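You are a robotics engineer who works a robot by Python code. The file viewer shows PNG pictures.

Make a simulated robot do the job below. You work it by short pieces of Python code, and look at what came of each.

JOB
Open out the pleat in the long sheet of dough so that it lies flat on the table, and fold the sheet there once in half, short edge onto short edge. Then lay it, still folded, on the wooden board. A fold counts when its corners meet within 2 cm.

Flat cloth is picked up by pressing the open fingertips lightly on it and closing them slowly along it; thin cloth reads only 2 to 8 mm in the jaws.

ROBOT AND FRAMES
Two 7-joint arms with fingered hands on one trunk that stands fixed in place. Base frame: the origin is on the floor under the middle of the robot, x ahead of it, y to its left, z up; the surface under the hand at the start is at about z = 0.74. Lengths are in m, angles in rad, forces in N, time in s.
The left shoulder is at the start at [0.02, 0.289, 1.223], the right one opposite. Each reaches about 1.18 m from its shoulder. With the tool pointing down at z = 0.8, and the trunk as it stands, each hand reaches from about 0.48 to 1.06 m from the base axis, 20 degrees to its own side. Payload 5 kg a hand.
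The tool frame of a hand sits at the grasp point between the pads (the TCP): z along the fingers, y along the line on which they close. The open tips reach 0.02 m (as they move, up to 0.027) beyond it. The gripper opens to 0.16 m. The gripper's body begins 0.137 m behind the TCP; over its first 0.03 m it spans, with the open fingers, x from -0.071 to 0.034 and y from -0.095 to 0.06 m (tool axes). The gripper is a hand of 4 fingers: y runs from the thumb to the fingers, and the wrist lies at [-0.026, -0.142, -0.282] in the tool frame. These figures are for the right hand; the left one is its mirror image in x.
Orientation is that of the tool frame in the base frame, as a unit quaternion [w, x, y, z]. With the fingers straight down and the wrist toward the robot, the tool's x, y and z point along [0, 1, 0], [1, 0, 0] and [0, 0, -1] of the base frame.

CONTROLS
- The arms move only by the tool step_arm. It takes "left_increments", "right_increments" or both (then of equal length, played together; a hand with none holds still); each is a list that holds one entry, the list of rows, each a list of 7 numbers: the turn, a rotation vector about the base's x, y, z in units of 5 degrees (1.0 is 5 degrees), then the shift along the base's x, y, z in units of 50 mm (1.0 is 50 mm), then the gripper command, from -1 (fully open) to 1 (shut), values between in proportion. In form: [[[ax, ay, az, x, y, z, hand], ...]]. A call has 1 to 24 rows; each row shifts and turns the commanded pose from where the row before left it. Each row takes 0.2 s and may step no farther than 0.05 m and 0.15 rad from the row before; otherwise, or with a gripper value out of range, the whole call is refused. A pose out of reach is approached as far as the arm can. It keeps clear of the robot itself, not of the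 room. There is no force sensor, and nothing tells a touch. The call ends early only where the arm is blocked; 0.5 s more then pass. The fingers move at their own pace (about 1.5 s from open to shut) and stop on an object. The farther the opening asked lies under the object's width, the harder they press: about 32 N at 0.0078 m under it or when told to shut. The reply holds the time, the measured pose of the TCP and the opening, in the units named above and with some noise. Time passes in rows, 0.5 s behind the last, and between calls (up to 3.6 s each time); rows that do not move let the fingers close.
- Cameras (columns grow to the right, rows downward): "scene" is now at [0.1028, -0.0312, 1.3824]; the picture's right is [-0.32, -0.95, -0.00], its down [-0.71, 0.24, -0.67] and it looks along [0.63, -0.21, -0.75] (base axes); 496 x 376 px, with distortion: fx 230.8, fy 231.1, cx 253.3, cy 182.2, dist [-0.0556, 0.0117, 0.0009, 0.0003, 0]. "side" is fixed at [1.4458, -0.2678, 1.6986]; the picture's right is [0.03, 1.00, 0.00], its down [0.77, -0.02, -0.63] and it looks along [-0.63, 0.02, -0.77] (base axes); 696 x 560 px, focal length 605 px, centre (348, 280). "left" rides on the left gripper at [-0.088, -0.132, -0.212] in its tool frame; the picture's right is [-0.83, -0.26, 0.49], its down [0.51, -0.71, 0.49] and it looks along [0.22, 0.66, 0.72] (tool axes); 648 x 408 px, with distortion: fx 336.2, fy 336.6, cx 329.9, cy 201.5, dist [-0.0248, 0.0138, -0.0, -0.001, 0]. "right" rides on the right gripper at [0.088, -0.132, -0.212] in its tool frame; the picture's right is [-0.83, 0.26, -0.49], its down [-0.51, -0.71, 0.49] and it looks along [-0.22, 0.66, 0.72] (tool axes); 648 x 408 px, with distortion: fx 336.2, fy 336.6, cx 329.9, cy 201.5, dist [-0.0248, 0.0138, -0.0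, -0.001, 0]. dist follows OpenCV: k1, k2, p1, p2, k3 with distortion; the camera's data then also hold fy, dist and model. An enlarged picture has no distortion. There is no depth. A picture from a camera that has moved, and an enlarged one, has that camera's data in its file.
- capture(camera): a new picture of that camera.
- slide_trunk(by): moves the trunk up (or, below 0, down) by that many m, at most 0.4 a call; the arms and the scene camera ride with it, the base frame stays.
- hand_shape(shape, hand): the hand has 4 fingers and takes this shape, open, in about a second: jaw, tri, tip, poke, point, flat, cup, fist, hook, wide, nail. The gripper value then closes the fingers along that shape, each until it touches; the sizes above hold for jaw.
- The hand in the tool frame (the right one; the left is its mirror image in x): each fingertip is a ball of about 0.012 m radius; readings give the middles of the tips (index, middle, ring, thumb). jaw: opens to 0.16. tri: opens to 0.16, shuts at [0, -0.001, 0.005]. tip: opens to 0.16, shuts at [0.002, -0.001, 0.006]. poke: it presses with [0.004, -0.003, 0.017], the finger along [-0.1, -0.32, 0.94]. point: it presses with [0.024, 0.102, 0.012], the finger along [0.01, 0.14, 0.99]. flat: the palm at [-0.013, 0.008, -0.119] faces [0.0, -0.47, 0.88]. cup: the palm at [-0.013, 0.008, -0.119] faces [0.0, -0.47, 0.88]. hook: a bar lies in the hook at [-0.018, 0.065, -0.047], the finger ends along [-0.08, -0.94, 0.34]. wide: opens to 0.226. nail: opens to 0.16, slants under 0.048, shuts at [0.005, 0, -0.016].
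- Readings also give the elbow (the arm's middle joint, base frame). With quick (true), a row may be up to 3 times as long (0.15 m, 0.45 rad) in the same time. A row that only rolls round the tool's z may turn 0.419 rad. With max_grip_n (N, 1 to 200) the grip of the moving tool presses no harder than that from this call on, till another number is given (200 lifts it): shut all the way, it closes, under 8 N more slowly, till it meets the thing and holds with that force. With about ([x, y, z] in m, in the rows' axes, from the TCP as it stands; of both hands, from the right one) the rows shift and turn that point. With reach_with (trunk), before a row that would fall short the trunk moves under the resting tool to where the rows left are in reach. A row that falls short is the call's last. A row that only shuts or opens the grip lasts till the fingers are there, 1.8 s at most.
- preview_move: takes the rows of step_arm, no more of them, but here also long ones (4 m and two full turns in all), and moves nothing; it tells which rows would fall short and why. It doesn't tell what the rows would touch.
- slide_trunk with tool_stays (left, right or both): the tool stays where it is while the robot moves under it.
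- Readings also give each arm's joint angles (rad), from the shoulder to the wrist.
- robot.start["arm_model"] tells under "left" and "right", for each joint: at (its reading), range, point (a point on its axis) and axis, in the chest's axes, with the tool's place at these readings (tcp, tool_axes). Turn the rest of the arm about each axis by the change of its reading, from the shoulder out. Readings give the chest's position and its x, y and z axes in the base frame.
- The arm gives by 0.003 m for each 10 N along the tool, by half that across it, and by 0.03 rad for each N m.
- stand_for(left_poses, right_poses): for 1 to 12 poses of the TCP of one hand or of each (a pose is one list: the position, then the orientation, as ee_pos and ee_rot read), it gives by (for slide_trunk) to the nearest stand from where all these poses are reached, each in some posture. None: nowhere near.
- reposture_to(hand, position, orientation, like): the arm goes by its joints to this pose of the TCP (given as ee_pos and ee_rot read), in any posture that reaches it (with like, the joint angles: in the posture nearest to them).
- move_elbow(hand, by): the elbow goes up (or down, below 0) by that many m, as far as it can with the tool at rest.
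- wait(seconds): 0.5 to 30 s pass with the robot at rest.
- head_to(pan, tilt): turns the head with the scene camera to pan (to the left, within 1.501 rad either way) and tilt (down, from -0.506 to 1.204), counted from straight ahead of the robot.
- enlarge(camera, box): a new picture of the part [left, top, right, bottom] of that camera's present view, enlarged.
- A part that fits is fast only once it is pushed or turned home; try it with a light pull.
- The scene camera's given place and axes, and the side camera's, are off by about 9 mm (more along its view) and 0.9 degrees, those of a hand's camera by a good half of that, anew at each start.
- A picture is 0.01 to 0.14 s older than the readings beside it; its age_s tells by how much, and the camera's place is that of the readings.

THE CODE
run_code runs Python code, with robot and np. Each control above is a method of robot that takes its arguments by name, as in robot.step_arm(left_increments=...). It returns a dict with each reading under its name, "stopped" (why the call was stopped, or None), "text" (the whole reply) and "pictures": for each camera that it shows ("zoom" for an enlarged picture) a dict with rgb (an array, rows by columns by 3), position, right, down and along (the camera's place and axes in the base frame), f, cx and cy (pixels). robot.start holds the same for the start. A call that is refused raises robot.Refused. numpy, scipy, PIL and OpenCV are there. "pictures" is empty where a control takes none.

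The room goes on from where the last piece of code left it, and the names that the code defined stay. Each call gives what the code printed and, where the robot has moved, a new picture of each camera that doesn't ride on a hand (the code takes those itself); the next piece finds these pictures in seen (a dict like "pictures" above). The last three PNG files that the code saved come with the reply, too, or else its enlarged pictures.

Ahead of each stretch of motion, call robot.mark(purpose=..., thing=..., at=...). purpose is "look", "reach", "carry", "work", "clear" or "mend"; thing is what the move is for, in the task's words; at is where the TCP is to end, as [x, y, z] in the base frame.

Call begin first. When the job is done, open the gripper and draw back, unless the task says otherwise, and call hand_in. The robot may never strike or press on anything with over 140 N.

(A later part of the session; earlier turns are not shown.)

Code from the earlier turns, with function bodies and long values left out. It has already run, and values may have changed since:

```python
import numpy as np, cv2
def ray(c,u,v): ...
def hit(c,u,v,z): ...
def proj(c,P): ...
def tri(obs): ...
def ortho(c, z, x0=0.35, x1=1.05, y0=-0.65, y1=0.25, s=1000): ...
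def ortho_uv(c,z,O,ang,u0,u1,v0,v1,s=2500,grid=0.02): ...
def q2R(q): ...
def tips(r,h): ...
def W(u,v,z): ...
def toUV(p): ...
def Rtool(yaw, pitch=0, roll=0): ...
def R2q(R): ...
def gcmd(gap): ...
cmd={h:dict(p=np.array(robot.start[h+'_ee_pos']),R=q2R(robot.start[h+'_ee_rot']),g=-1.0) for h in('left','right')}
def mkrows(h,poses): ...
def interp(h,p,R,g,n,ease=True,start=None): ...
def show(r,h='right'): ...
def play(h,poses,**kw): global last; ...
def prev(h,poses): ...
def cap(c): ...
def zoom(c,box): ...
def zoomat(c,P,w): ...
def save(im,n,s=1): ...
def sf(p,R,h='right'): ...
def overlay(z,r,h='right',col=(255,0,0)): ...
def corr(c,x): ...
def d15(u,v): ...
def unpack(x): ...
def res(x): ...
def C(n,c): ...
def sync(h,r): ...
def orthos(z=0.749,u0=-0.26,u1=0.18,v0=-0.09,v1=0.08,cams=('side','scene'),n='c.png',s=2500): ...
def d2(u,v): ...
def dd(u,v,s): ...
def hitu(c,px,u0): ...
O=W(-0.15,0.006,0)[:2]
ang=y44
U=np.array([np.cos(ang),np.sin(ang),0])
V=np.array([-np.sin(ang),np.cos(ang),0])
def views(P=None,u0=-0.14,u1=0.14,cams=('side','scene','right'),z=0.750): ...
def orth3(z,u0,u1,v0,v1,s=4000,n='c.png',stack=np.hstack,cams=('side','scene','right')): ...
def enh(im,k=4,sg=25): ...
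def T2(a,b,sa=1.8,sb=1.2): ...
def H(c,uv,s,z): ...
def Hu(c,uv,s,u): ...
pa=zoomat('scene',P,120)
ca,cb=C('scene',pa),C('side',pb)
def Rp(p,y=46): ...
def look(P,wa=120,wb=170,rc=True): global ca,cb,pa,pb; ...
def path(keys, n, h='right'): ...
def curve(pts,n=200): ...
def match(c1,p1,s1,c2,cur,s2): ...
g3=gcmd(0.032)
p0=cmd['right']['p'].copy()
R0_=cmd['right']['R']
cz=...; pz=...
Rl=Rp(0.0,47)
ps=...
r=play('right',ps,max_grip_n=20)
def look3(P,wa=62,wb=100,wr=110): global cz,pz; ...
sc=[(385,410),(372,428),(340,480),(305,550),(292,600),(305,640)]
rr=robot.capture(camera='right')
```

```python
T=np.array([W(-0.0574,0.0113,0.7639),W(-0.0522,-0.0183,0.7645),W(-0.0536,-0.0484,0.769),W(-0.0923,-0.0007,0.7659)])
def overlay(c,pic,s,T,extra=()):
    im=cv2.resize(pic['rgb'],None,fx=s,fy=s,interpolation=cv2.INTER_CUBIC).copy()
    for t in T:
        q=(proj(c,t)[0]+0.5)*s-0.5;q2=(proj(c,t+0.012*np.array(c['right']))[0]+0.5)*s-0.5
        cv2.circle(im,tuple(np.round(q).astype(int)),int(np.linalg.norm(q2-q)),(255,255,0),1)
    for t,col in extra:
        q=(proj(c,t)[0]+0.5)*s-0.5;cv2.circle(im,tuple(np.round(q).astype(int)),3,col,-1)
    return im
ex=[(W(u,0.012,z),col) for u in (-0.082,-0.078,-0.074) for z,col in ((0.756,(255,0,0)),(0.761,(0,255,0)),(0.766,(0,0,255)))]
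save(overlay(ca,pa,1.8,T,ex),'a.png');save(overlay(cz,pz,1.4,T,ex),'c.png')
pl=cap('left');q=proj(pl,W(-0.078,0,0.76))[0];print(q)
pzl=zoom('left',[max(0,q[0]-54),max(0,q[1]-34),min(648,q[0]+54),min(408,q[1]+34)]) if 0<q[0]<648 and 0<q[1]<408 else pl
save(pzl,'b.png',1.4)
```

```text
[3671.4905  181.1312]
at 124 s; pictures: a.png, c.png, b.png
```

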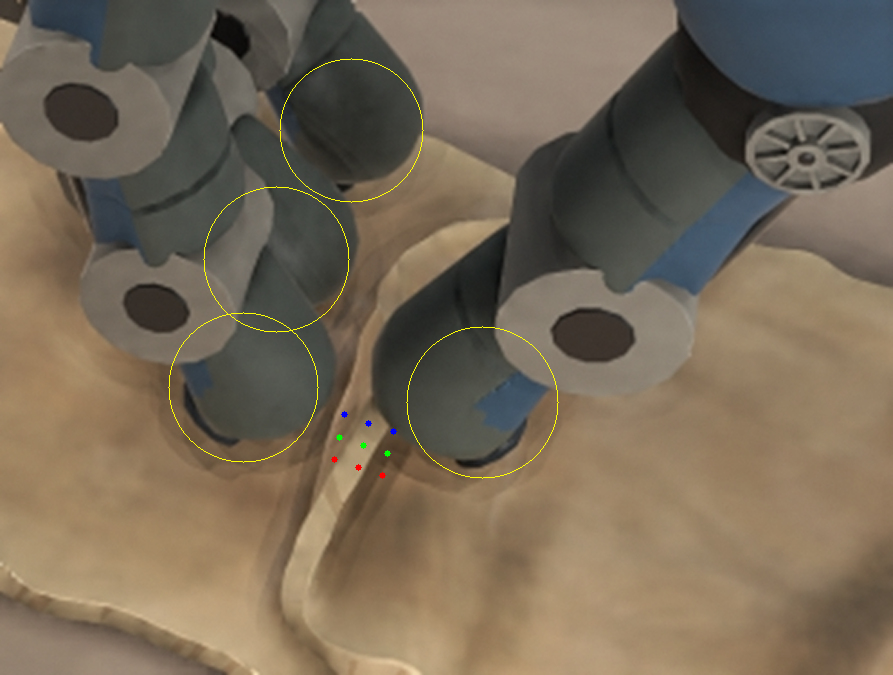

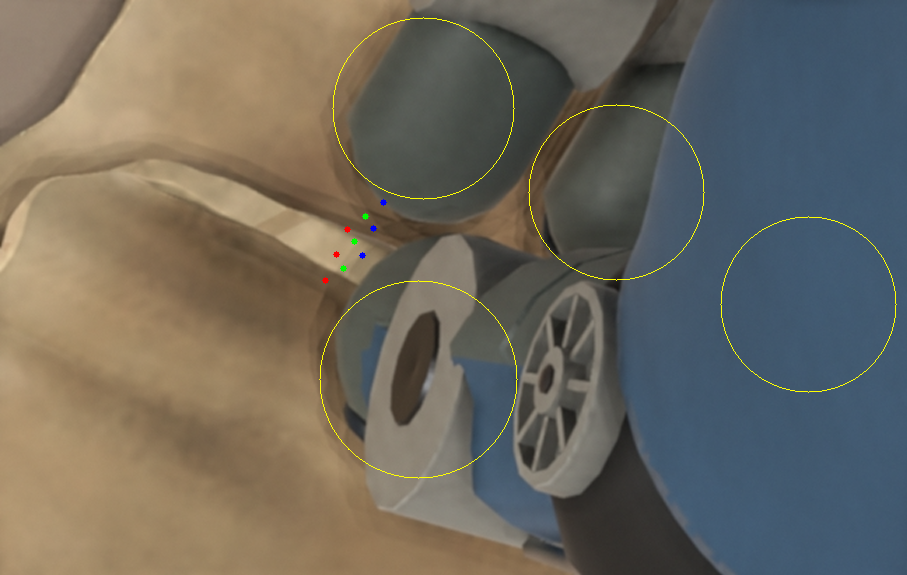

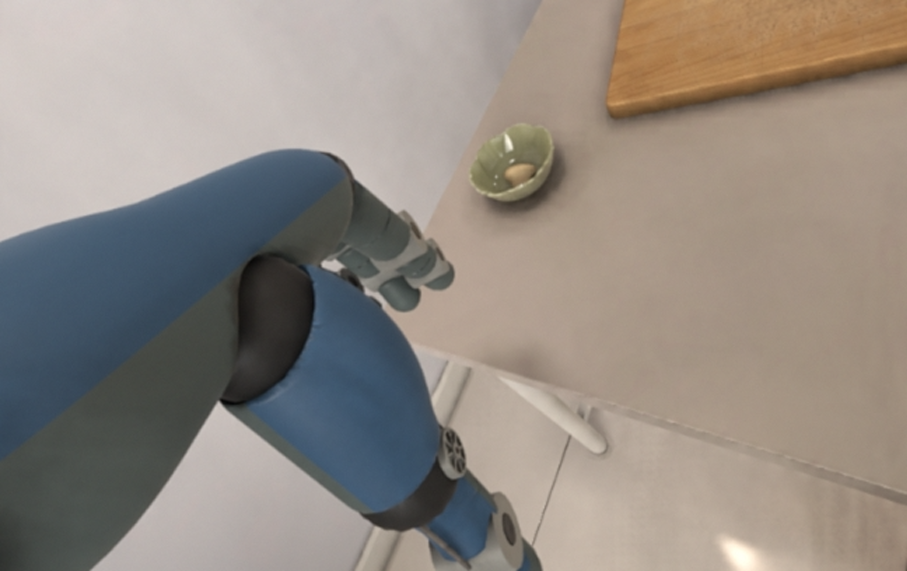

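```python
Rl=Rp(-0.05,47)
robot.mark(purpose='mend',thing='round end of the dough sheet',at=list(W(-0.079,-0.004,0.7635)))
ps=[(W(u,-0.004,z),R,g) for u,z,R,g in [(-0.076,0.767,Rp(-0.025,47),gcmd(0.018)),(-0.077,0.7645,Rl,gcmd(0.018)),(-0.077,0.7635,Rl,gcmd(0.018)),(-0.0775,0.7632,Rl,gcmd(0.013)),(-0.078,0.763,Rl,gcmd(0.008)),(-0.0785,0.763,Rl,gcmd(0.004)),(-0.079,0.763,Rl,1.0),(-0.079,0.763,Rl,1.0),(-0.079,0.763,Rl,1.0),(-0.079,0.765,Rl,1.0),(-0.079,0.769,Rl,1.0),(-0.079,0.776,Rl,1.0),(-0.080,0.786,Rl,1.0)]]
r=play('right',ps,max_grip_n=22)
look3(W(-0.078,0.0,0.765),62,100,110)
```

```text
t 128.1 stopped None pos uvz [-0.0787 -0.0015  0.7851] err [-0.0008  0.0027 -0.0009] rot err [0.0001 0.0041 0.005 ] gap 0.0065
 tips tool [[0.0104, 0.0148, 0.0062], [-0.0205, 0.0107, 0.0043], [-0.0489, 0.011, 0.0006], [0.0008, -0.0094, 0.0026]]
 tips uvz [[-0.0648, 0.0097, 0.7782], [-0.067, -0.0214, 0.7802], [-0.0649, -0.0497, 0.7838], [-0.0882, -0.0012, 0.783]]
at 128 s; pictures: scene, side, a.png, b.png, c.png
```

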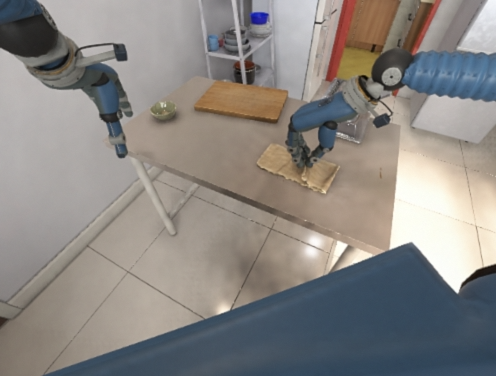

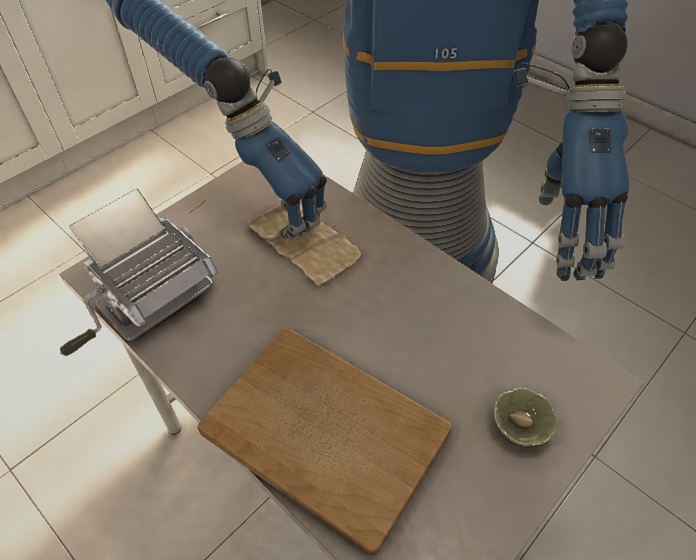

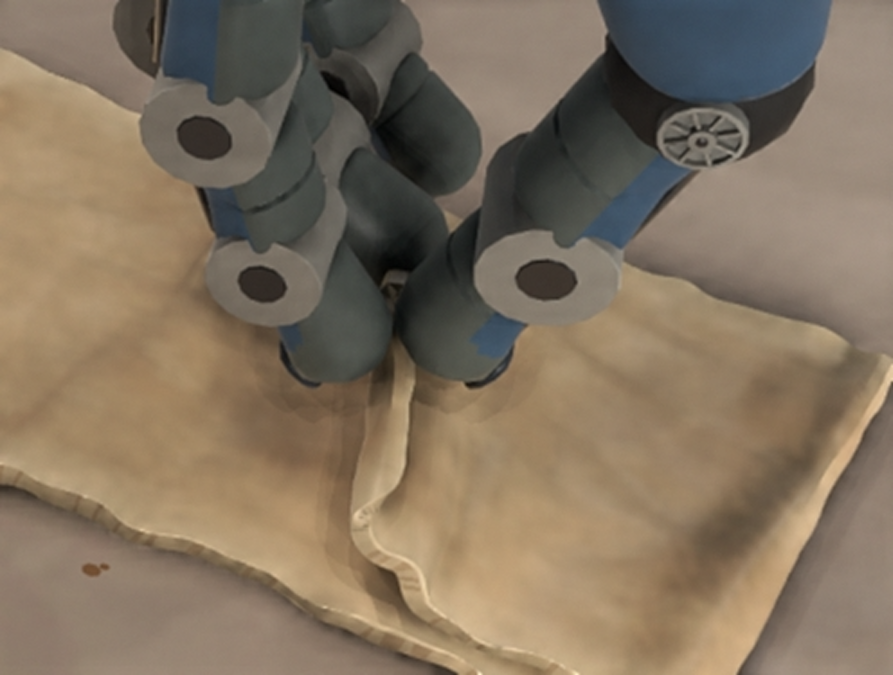

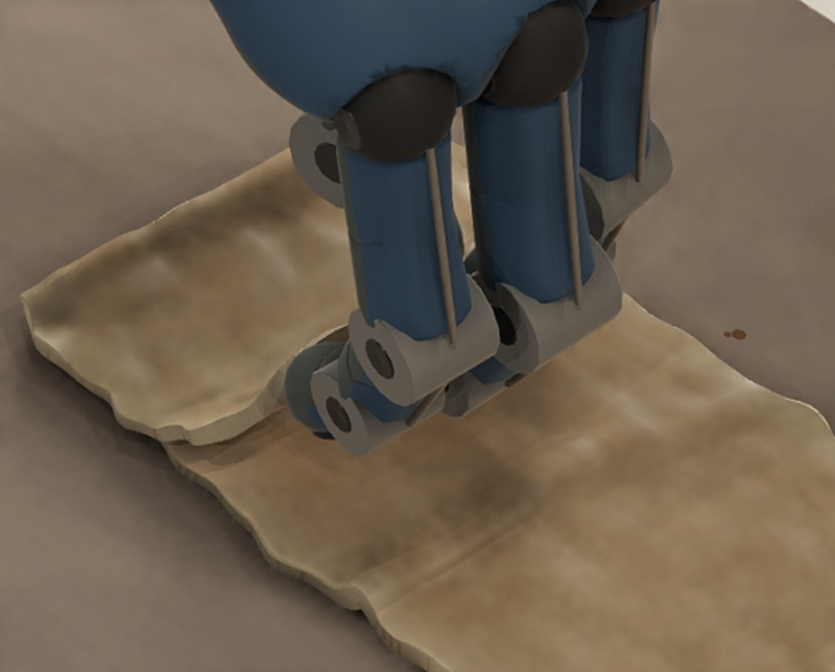

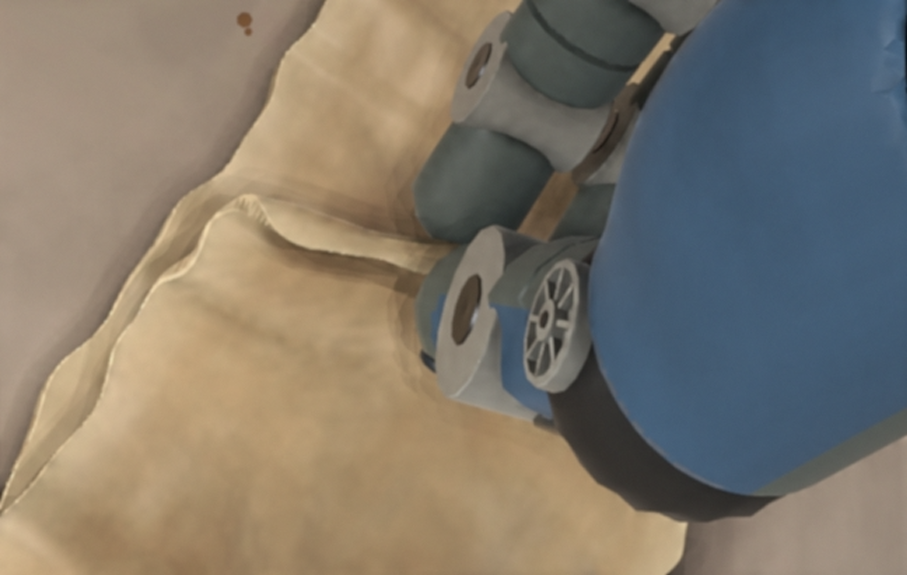

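```python
keys=[(-0.080,-0.004,0.786,47,-0.05,1),(-0.078,-0.004,0.825,46.5,-0.08,1),(-0.062,-0.005,0.865,46,-0.1,1),(-0.030,-0.006,0.881,45,-0.1,1)]
ps=path(keys,10)
r=prev('right',ps)
if 'every row is in reach' in r['text']:
    robot.mark(purpose='work',thing='fold the dough sheet in half',at=list(ps[-1][0]))
    r=play('right',ps)
    look(W(-0.02,-0.005,0.80),120,170,rc=False)
    orthos(z=0.751,u0=-0.16,u1=0.12,v0=-0.09,v1=0.085,s=3000,cams=('side','scene','right'))
```

```text
every row is in reach
right fingertips at the last pose, as now bent (base frame): [[0.568, -0.301, 0.872], [0.587, -0.325, 0.874], [0.608, -0.345, 0.878], [0.558, -0.324, 0.878]]
t 130.6 stopped None pos uvz [-0.0285 -0.0035  0.8797] err [-0.0007  0.0028 -0.0013] rot err [-0.0034  0.0013  0.0025] gap 0.0054
 tips tool [[0.0098, 0.0144, 0.006], [-0.0205, 0.0107, 0.0043], [-0.0489, 0.011, 0.0006], [0.0008, -0.0094, 0.0026]]
 tips uvz [[-0.015, 0.0066, 0.8722], [-0.0179, -0.0238, 0.8744], [-0.0167, -0.0521, 0.878], [-0.0382, -0.0028, 0.8781]]
at 132 s; pictures: scene, side, a.png, b.png, c.png
```

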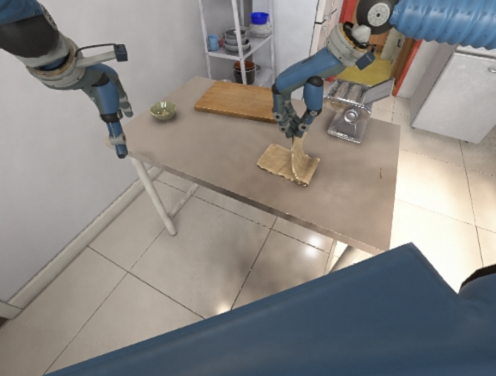

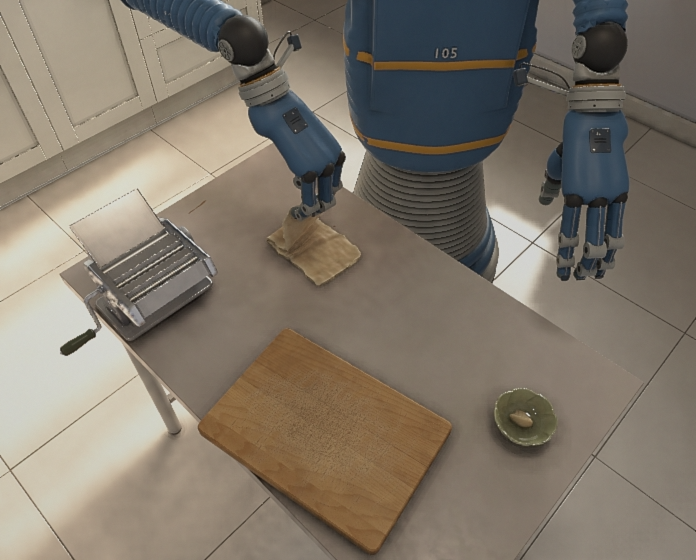

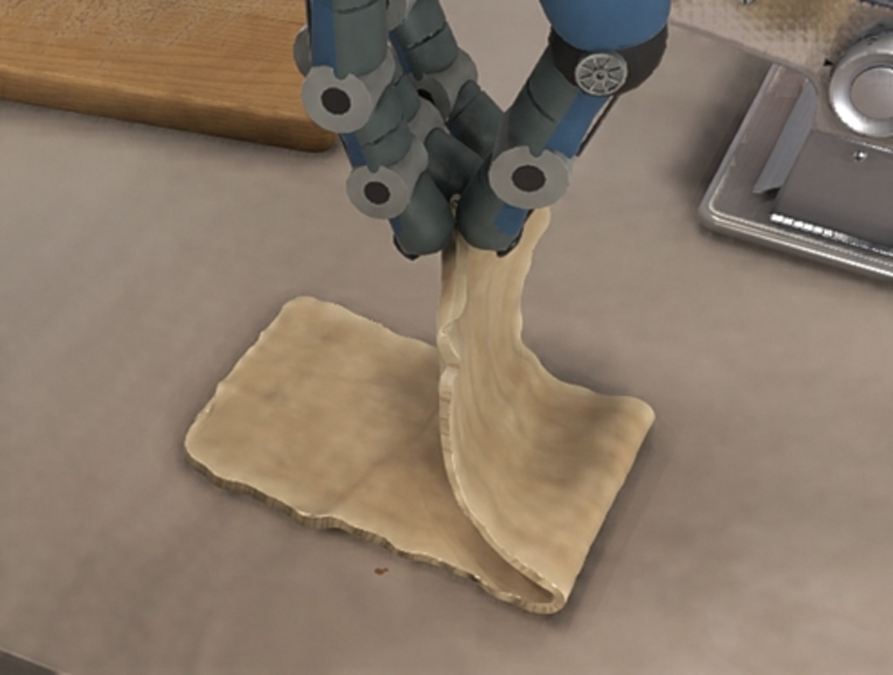

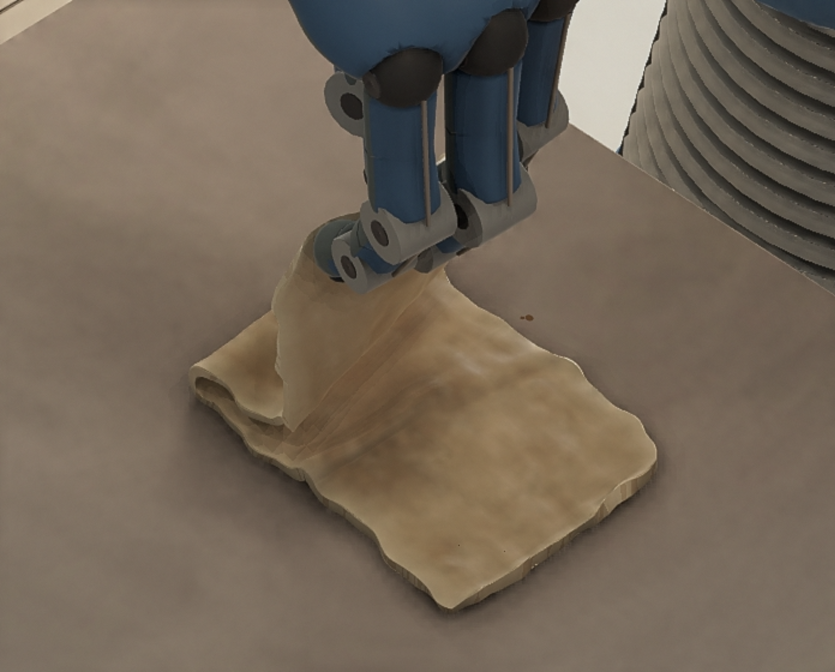

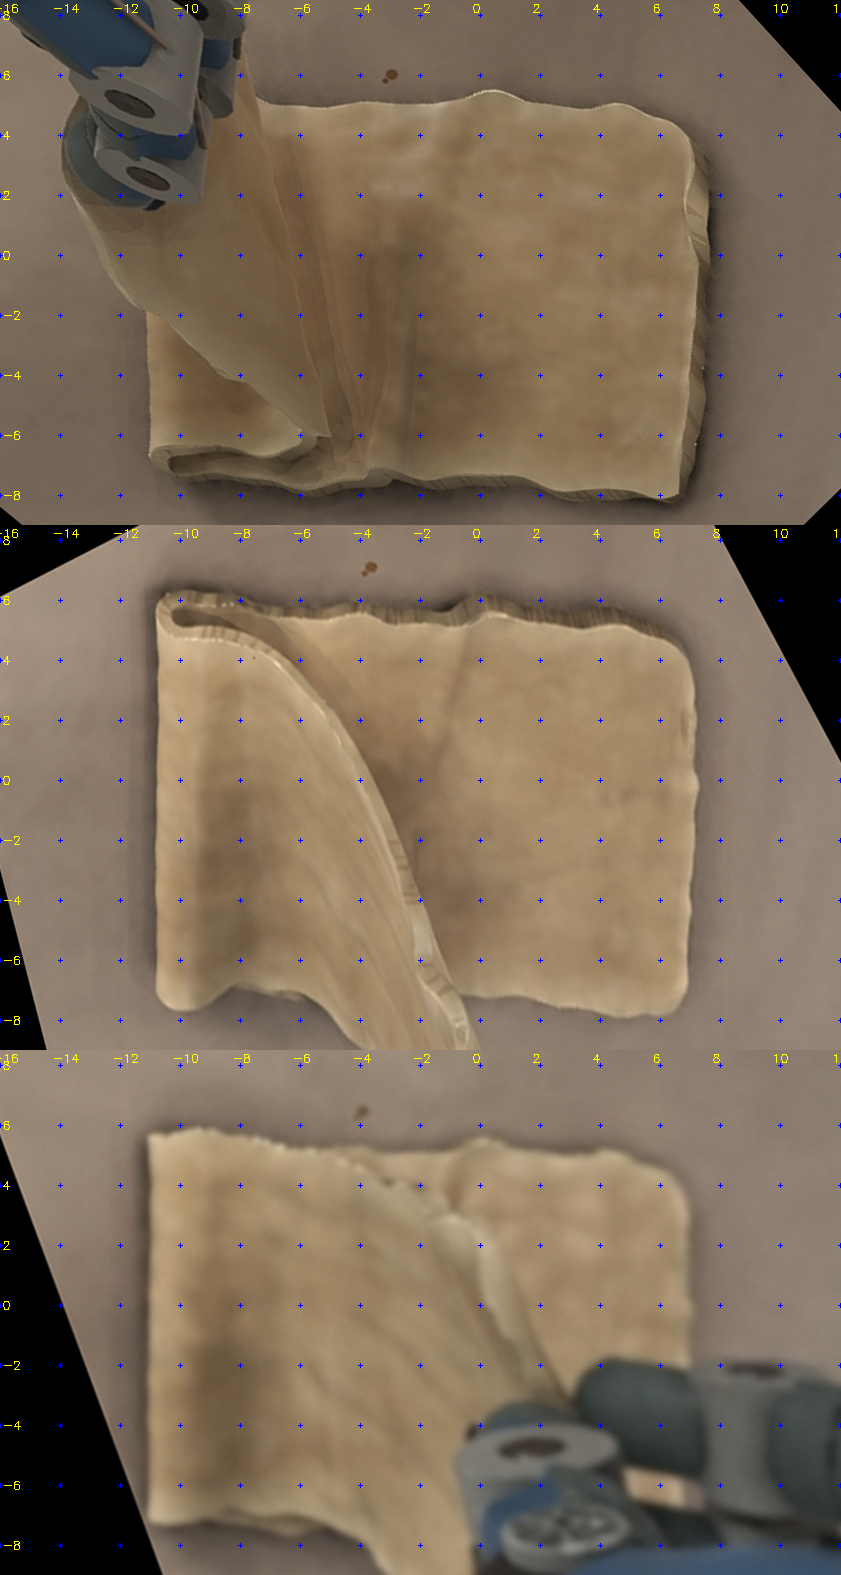

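```python
O44,ang44,U44,V44=O.copy(),ang,U.copy(),V.copy()
def setframe(o,deg):
    global O,ang,U,V
    O=np.array(o[:2],float);ang=np.radians(deg);U=np.array([np.cos(ang),np.sin(ang),0]);V=np.array([-np.sin(ang),np.cos(ang),0])
tgt=W(-0.006,-0.015,0.873)
setframe(W(0.0705,-0.015,0),41.3)
print(toUV(cmd['right']['p']),toUV(tgt),ang44)
robot.mark(purpose='work',thing='fold the dough sheet in half',at=list(tgt))
r=play('right',interp('right',tgt,Rp(-0.1,42),1.0,4))
look(W(-0.08,0,0.79),120,170,rc=False)
orthos(z=0.750,u0=-0.20,u1=0.04,v0=-0.085,v1=0.085,s=3500,cams=('side','scene','right'))
```

```text
[-0.1008  0.0043  0.881 ] [-0.0764 -0.0036  0.873 ] 0.767944870877505
t 132.9 stopped None pos uvz [-0.0756 -0.0004  0.8714] err [-0.0015  0.0029 -0.0016] rot err [-0.0014 -0.0018  0.0092] gap 0.0054
 tips tool [[0.0098, 0.0144, 0.006], [-0.0205, 0.0107, 0.0043], [-0.0489, 0.011, 0.0006], [0.0008, -0.0094, 0.0026]]
 tips uvz [[-0.0621, 0.0097, 0.864], [-0.065, -0.0207, 0.8661], [-0.0637, -0.049, 0.8698], [-0.0853, 0.0002, 0.8697]]
at 133 s; pictures: scene, side, a.png, b.png, c.png
```

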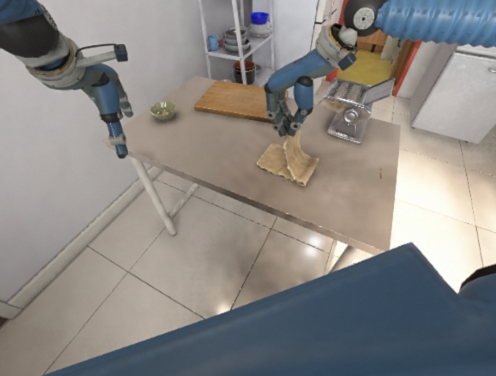

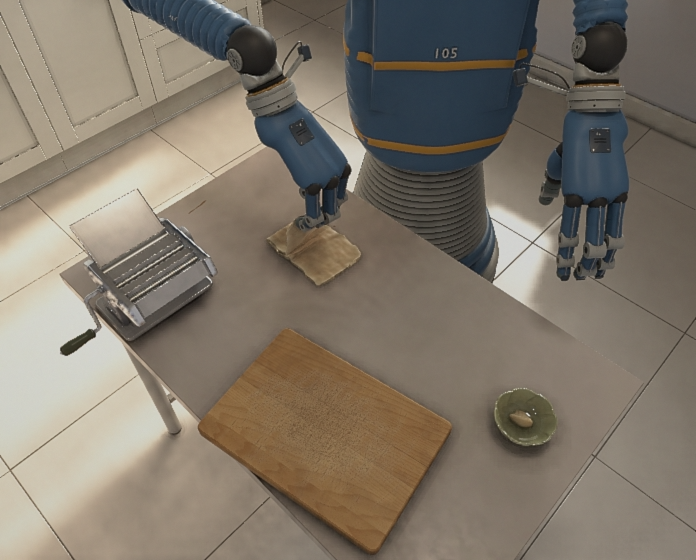

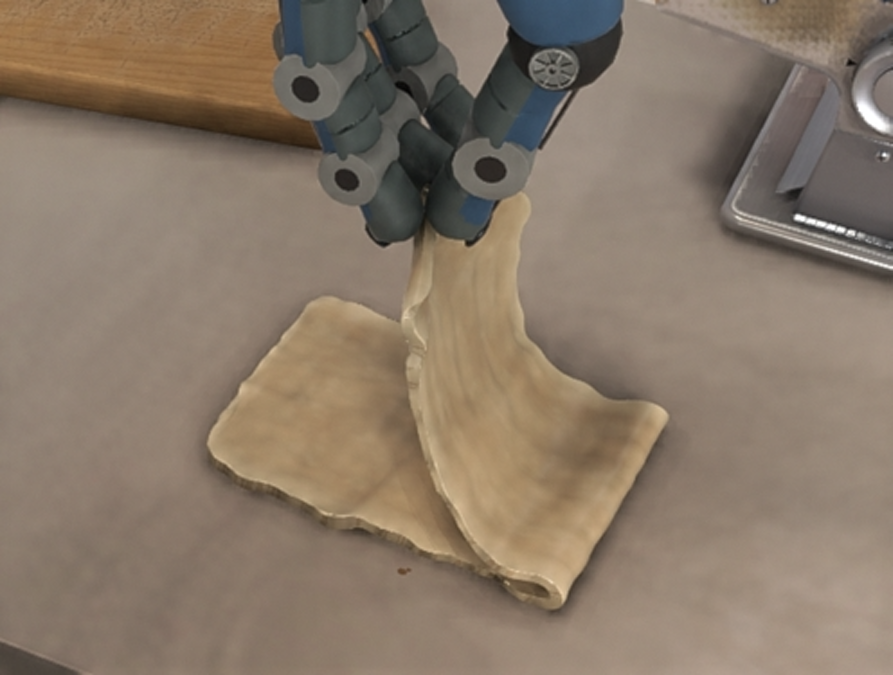

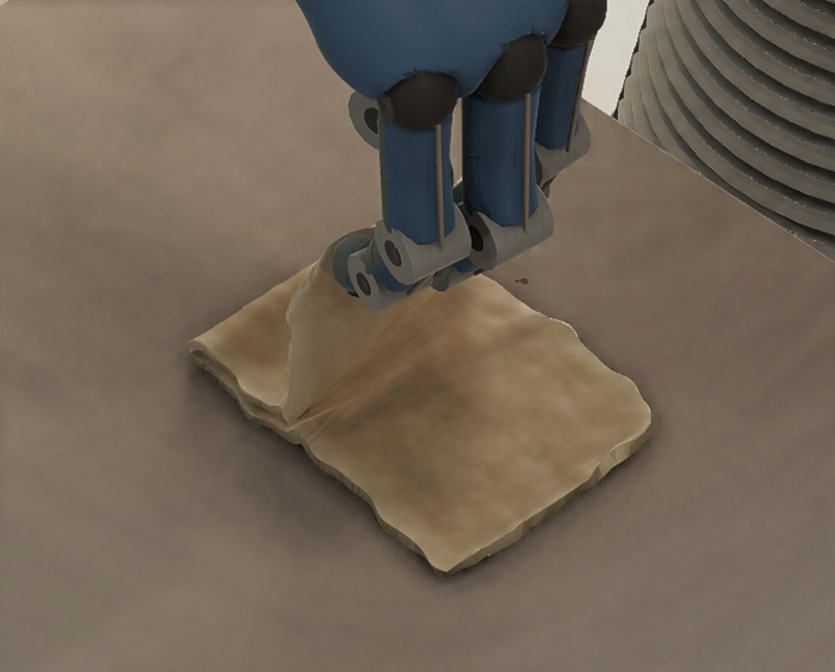

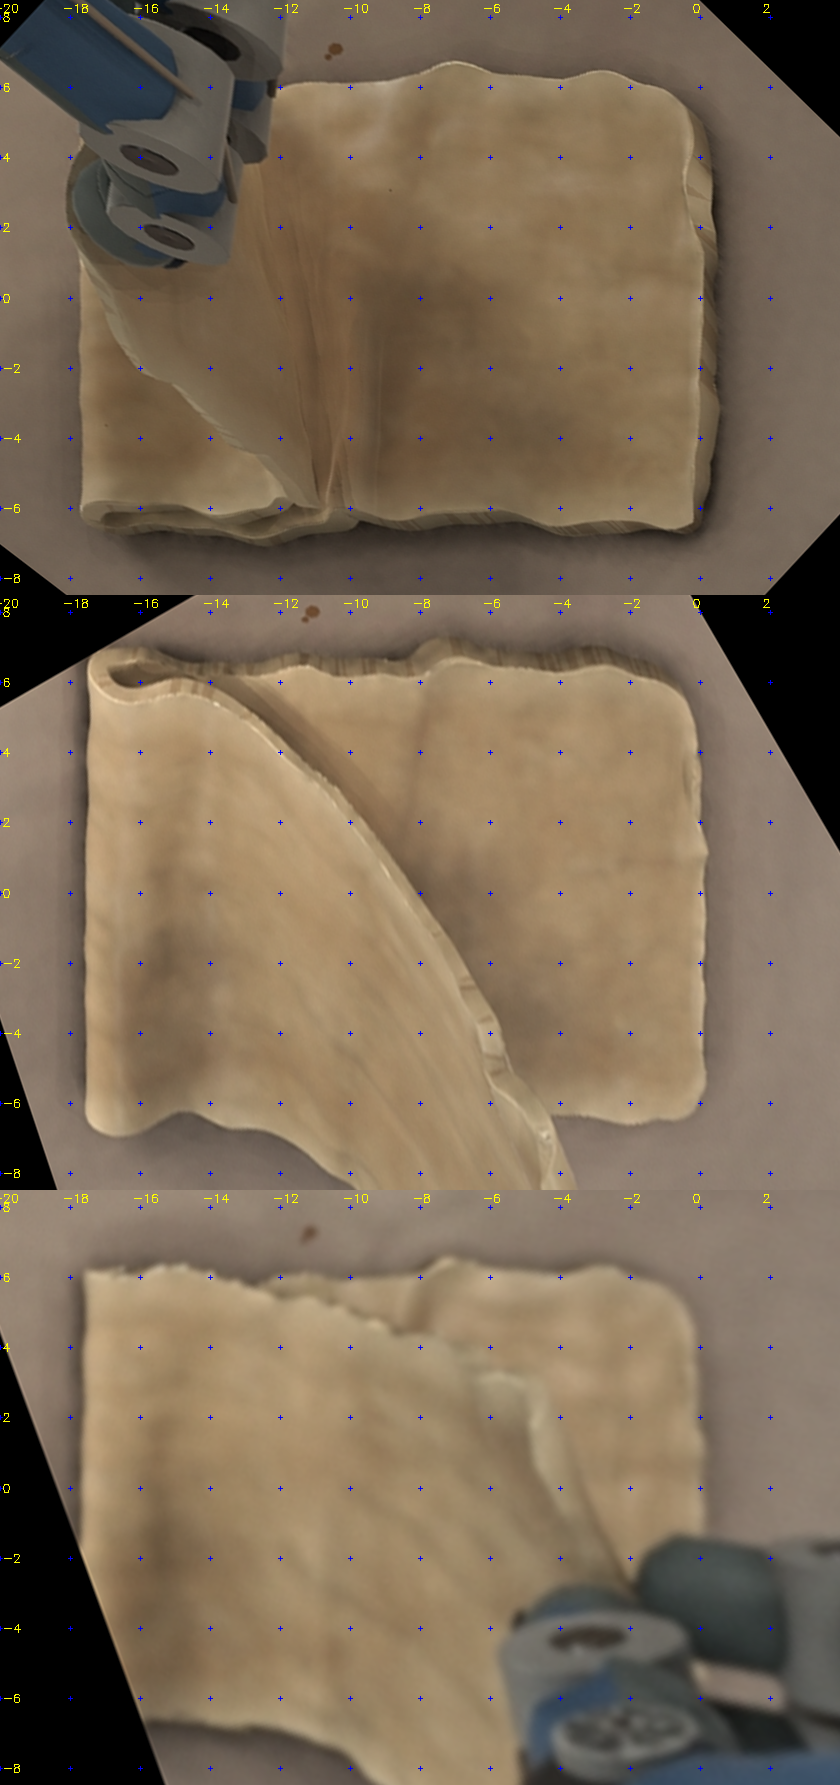

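```python
tgt=W(-0.079,-0.0036,0.882)
robot.mark(purpose='work',thing='fold the dough sheet in half',at=list(tgt))
r=play('right',interp('right',tgt,Rp(-0.1,42),1.0,3))
orthos(z=0.750,u0=-0.20,u1=0.04,v0=-0.085,v1=0.085,s=3500,cams=('side','scene','right'))
```

```text
t 134.3 stopped None pos uvz [-0.0786  0.0003  0.8806] err [-0.0023  0.0031 -0.0014] rot err [0.0017 0.0053 0.0043] gap 0.0054
 tips tool [[0.0098, 0.0144, 0.006], [-0.0205, 0.0107, 0.0043], [-0.0489, 0.011, 0.0006], [0.0008, -0.0094, 0.0026]]
 tips uvz [[-0.0651, 0.0103, 0.8732], [-0.0681, -0.02, 0.8751], [-0.067, -0.0484, 0.8786], [-0.0883, 0.0009, 0.879]]
at 134 s; pictures: scene, side, c.png
```

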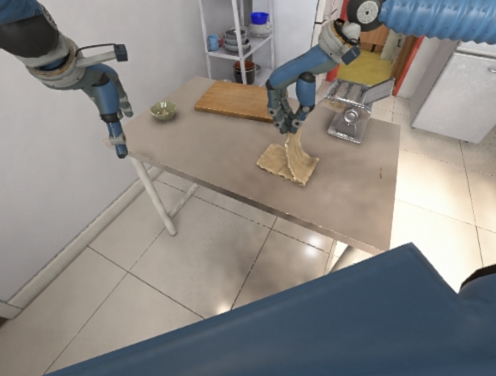

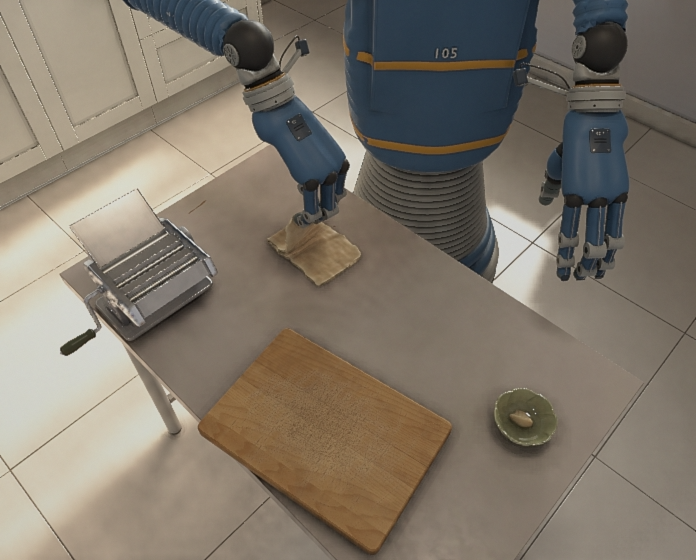

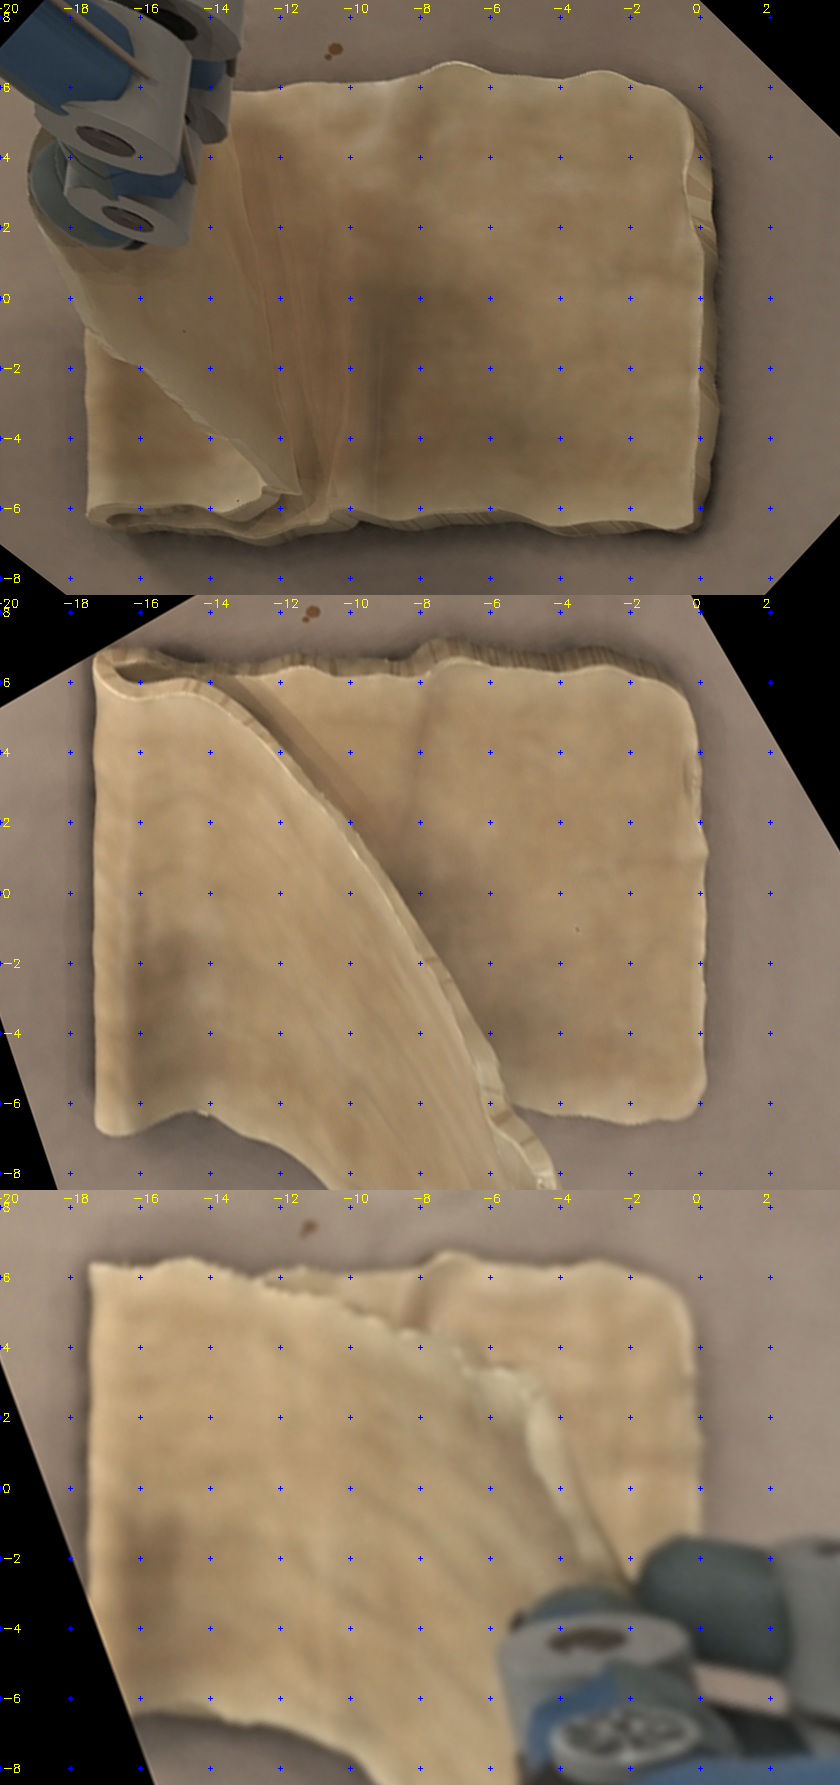

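```python
v_=-0.0036
pts=[(-0.0745,0.882,-0.1),(-0.070,0.880,-0.1),(-0.063,0.872,-0.1),(-0.053,0.860,-0.12),(-0.042,0.845,-0.14),(-0.031,0.829,-0.16),(-0.021,0.813,-0.18),(-0.014,0.799,-0.2),(-0.010,0.790,-0.2)]
ps=[(W(u,v_,z),Rp(p,42),1.0) for u,z,p in pts]
robot.mark(purpose='work',thing='fold the dough sheet in half',at=list(ps[-1][0]))
r=play('right',ps)
look(W(-0.05,0,0.765),90,130,rc=False)
orthos(z=0.750,u0=-0.20,u1=0.04,v0=-0.085,v1=0.085,s=3500,cams=('side','scene','right'))
```

```text
t 136.5 stopped None pos uvz [-0.0102 -0.0027  0.7884] err [-0.0007  0.0005 -0.0016] rot err [0.0012 0.0055 0.008 ] gap 0.0053
 tips tool [[0.0098, 0.0144, 0.006], [-0.0205, 0.0107, 0.0043], [-0.0489, 0.011, 0.0006], [0.0008, -0.0094, 0.0026]]
 tips uvz [[0.0025, 0.0074, 0.7797], [-0.0002, -0.023, 0.7819], [0.0014, -0.0514, 0.7854], [-0.02, -0.0021, 0.7878]]
at 137 s; pictures: scene, side, a.png, b.png, c.png
```

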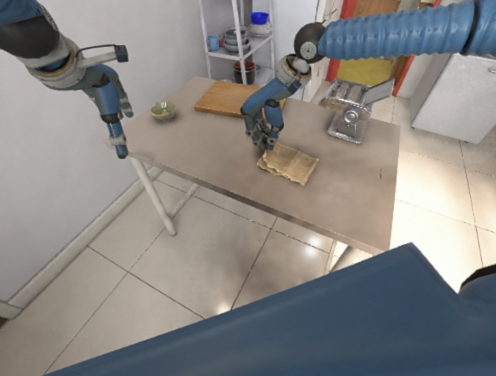

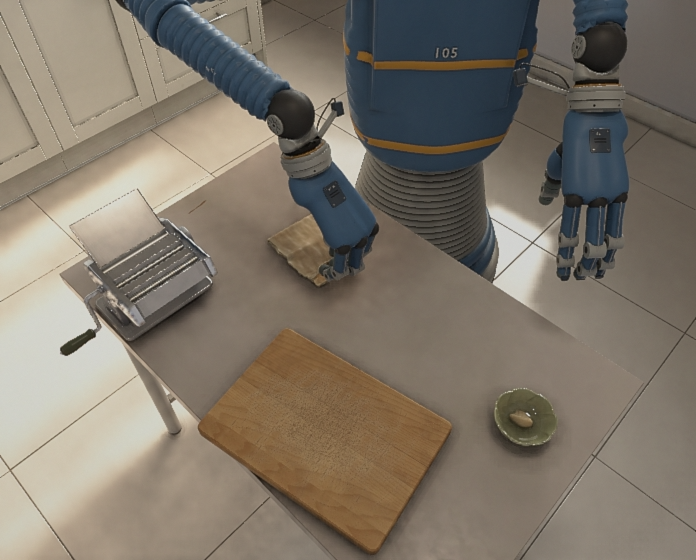

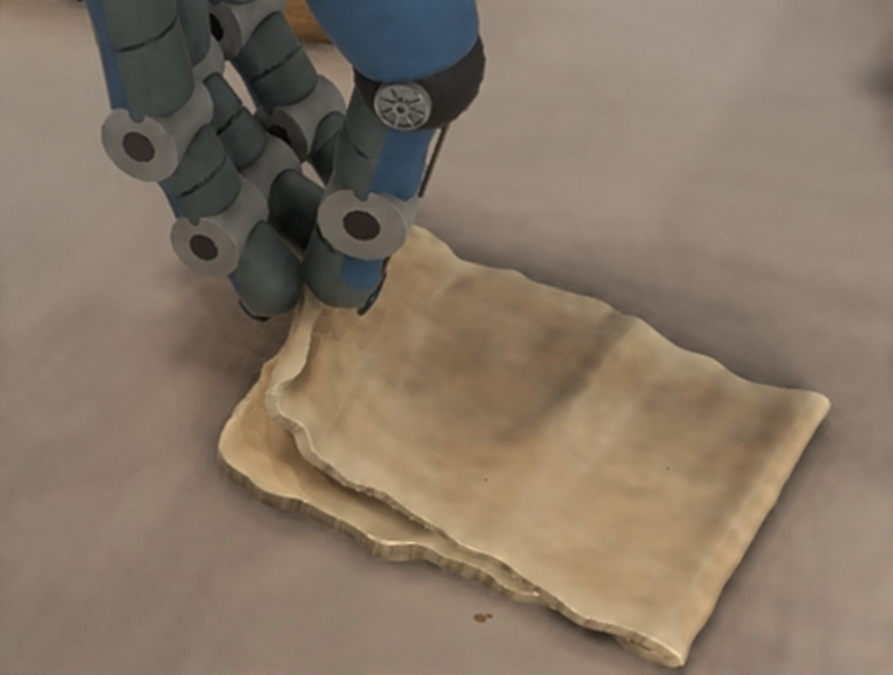

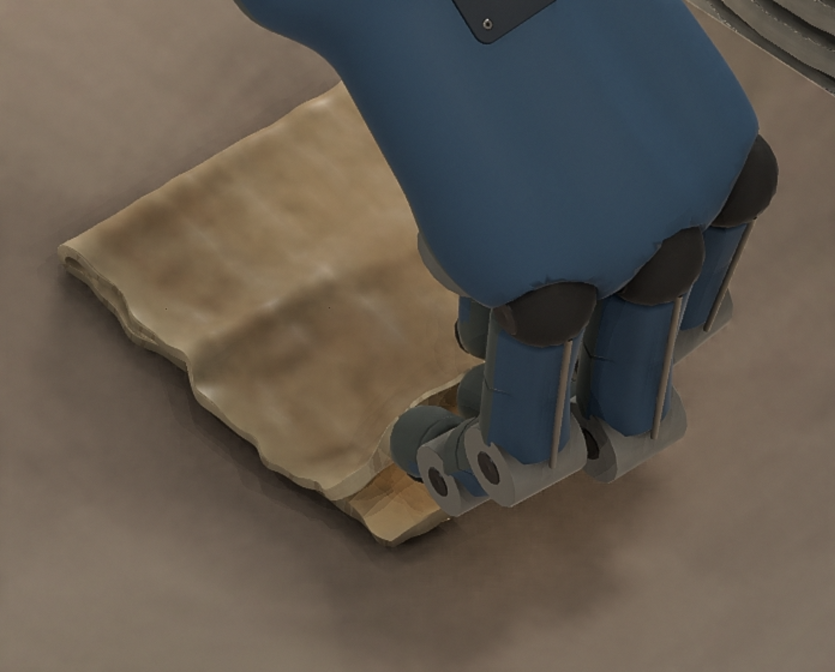

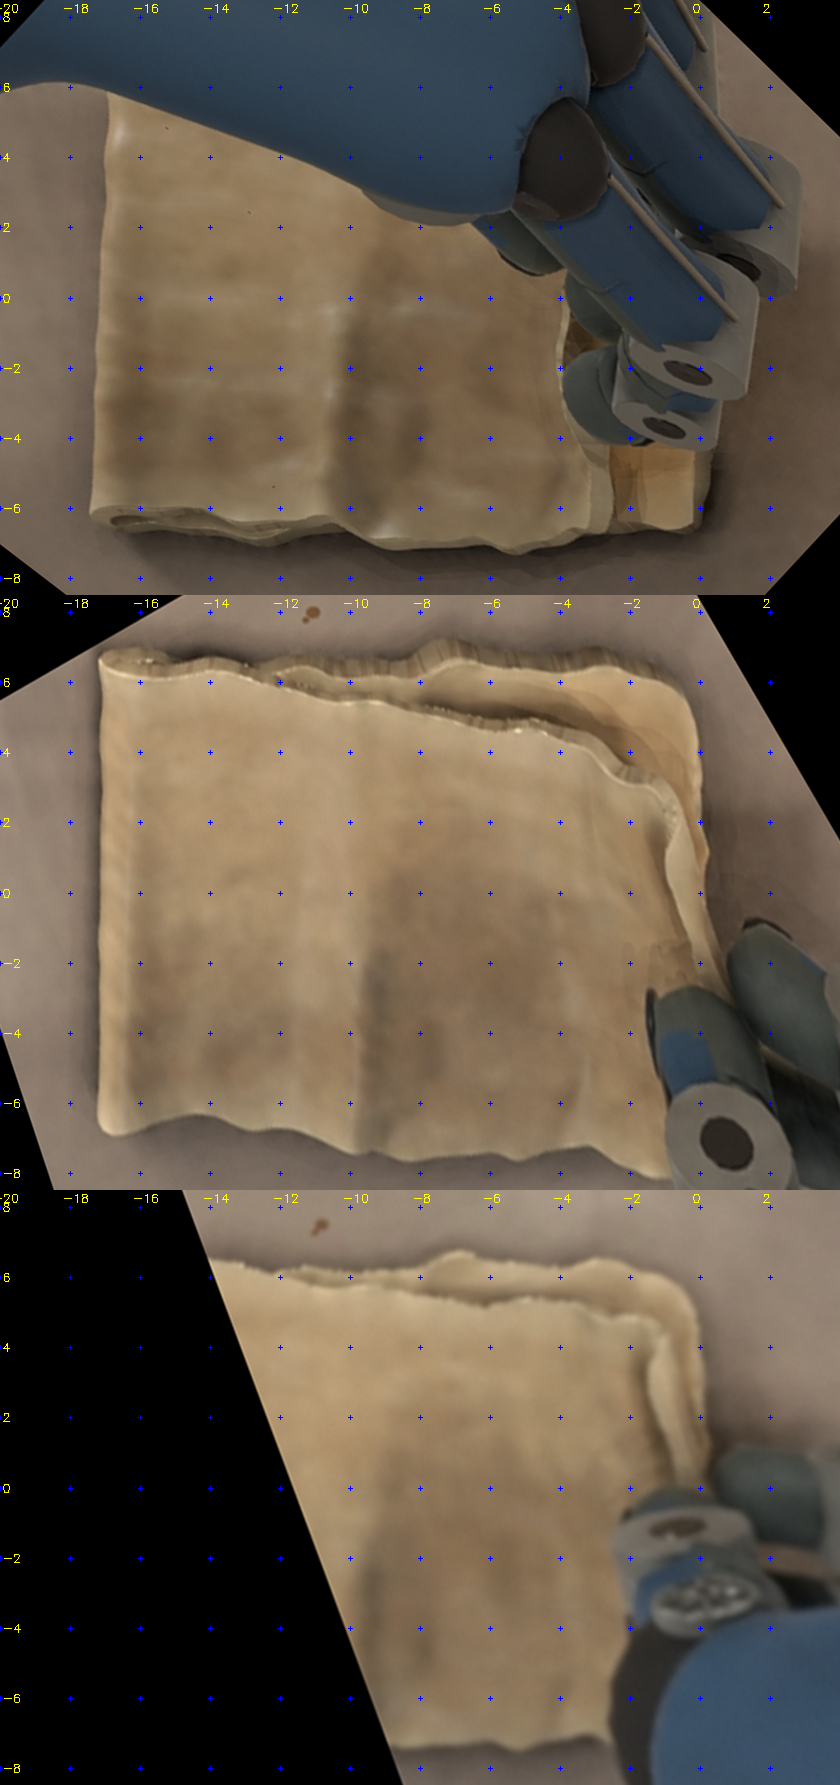

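```python
look3(W(-0.025,0,0.762),62,100,125)
```

```text
at 137 s; pictures: a.png, b.png, c.png
```

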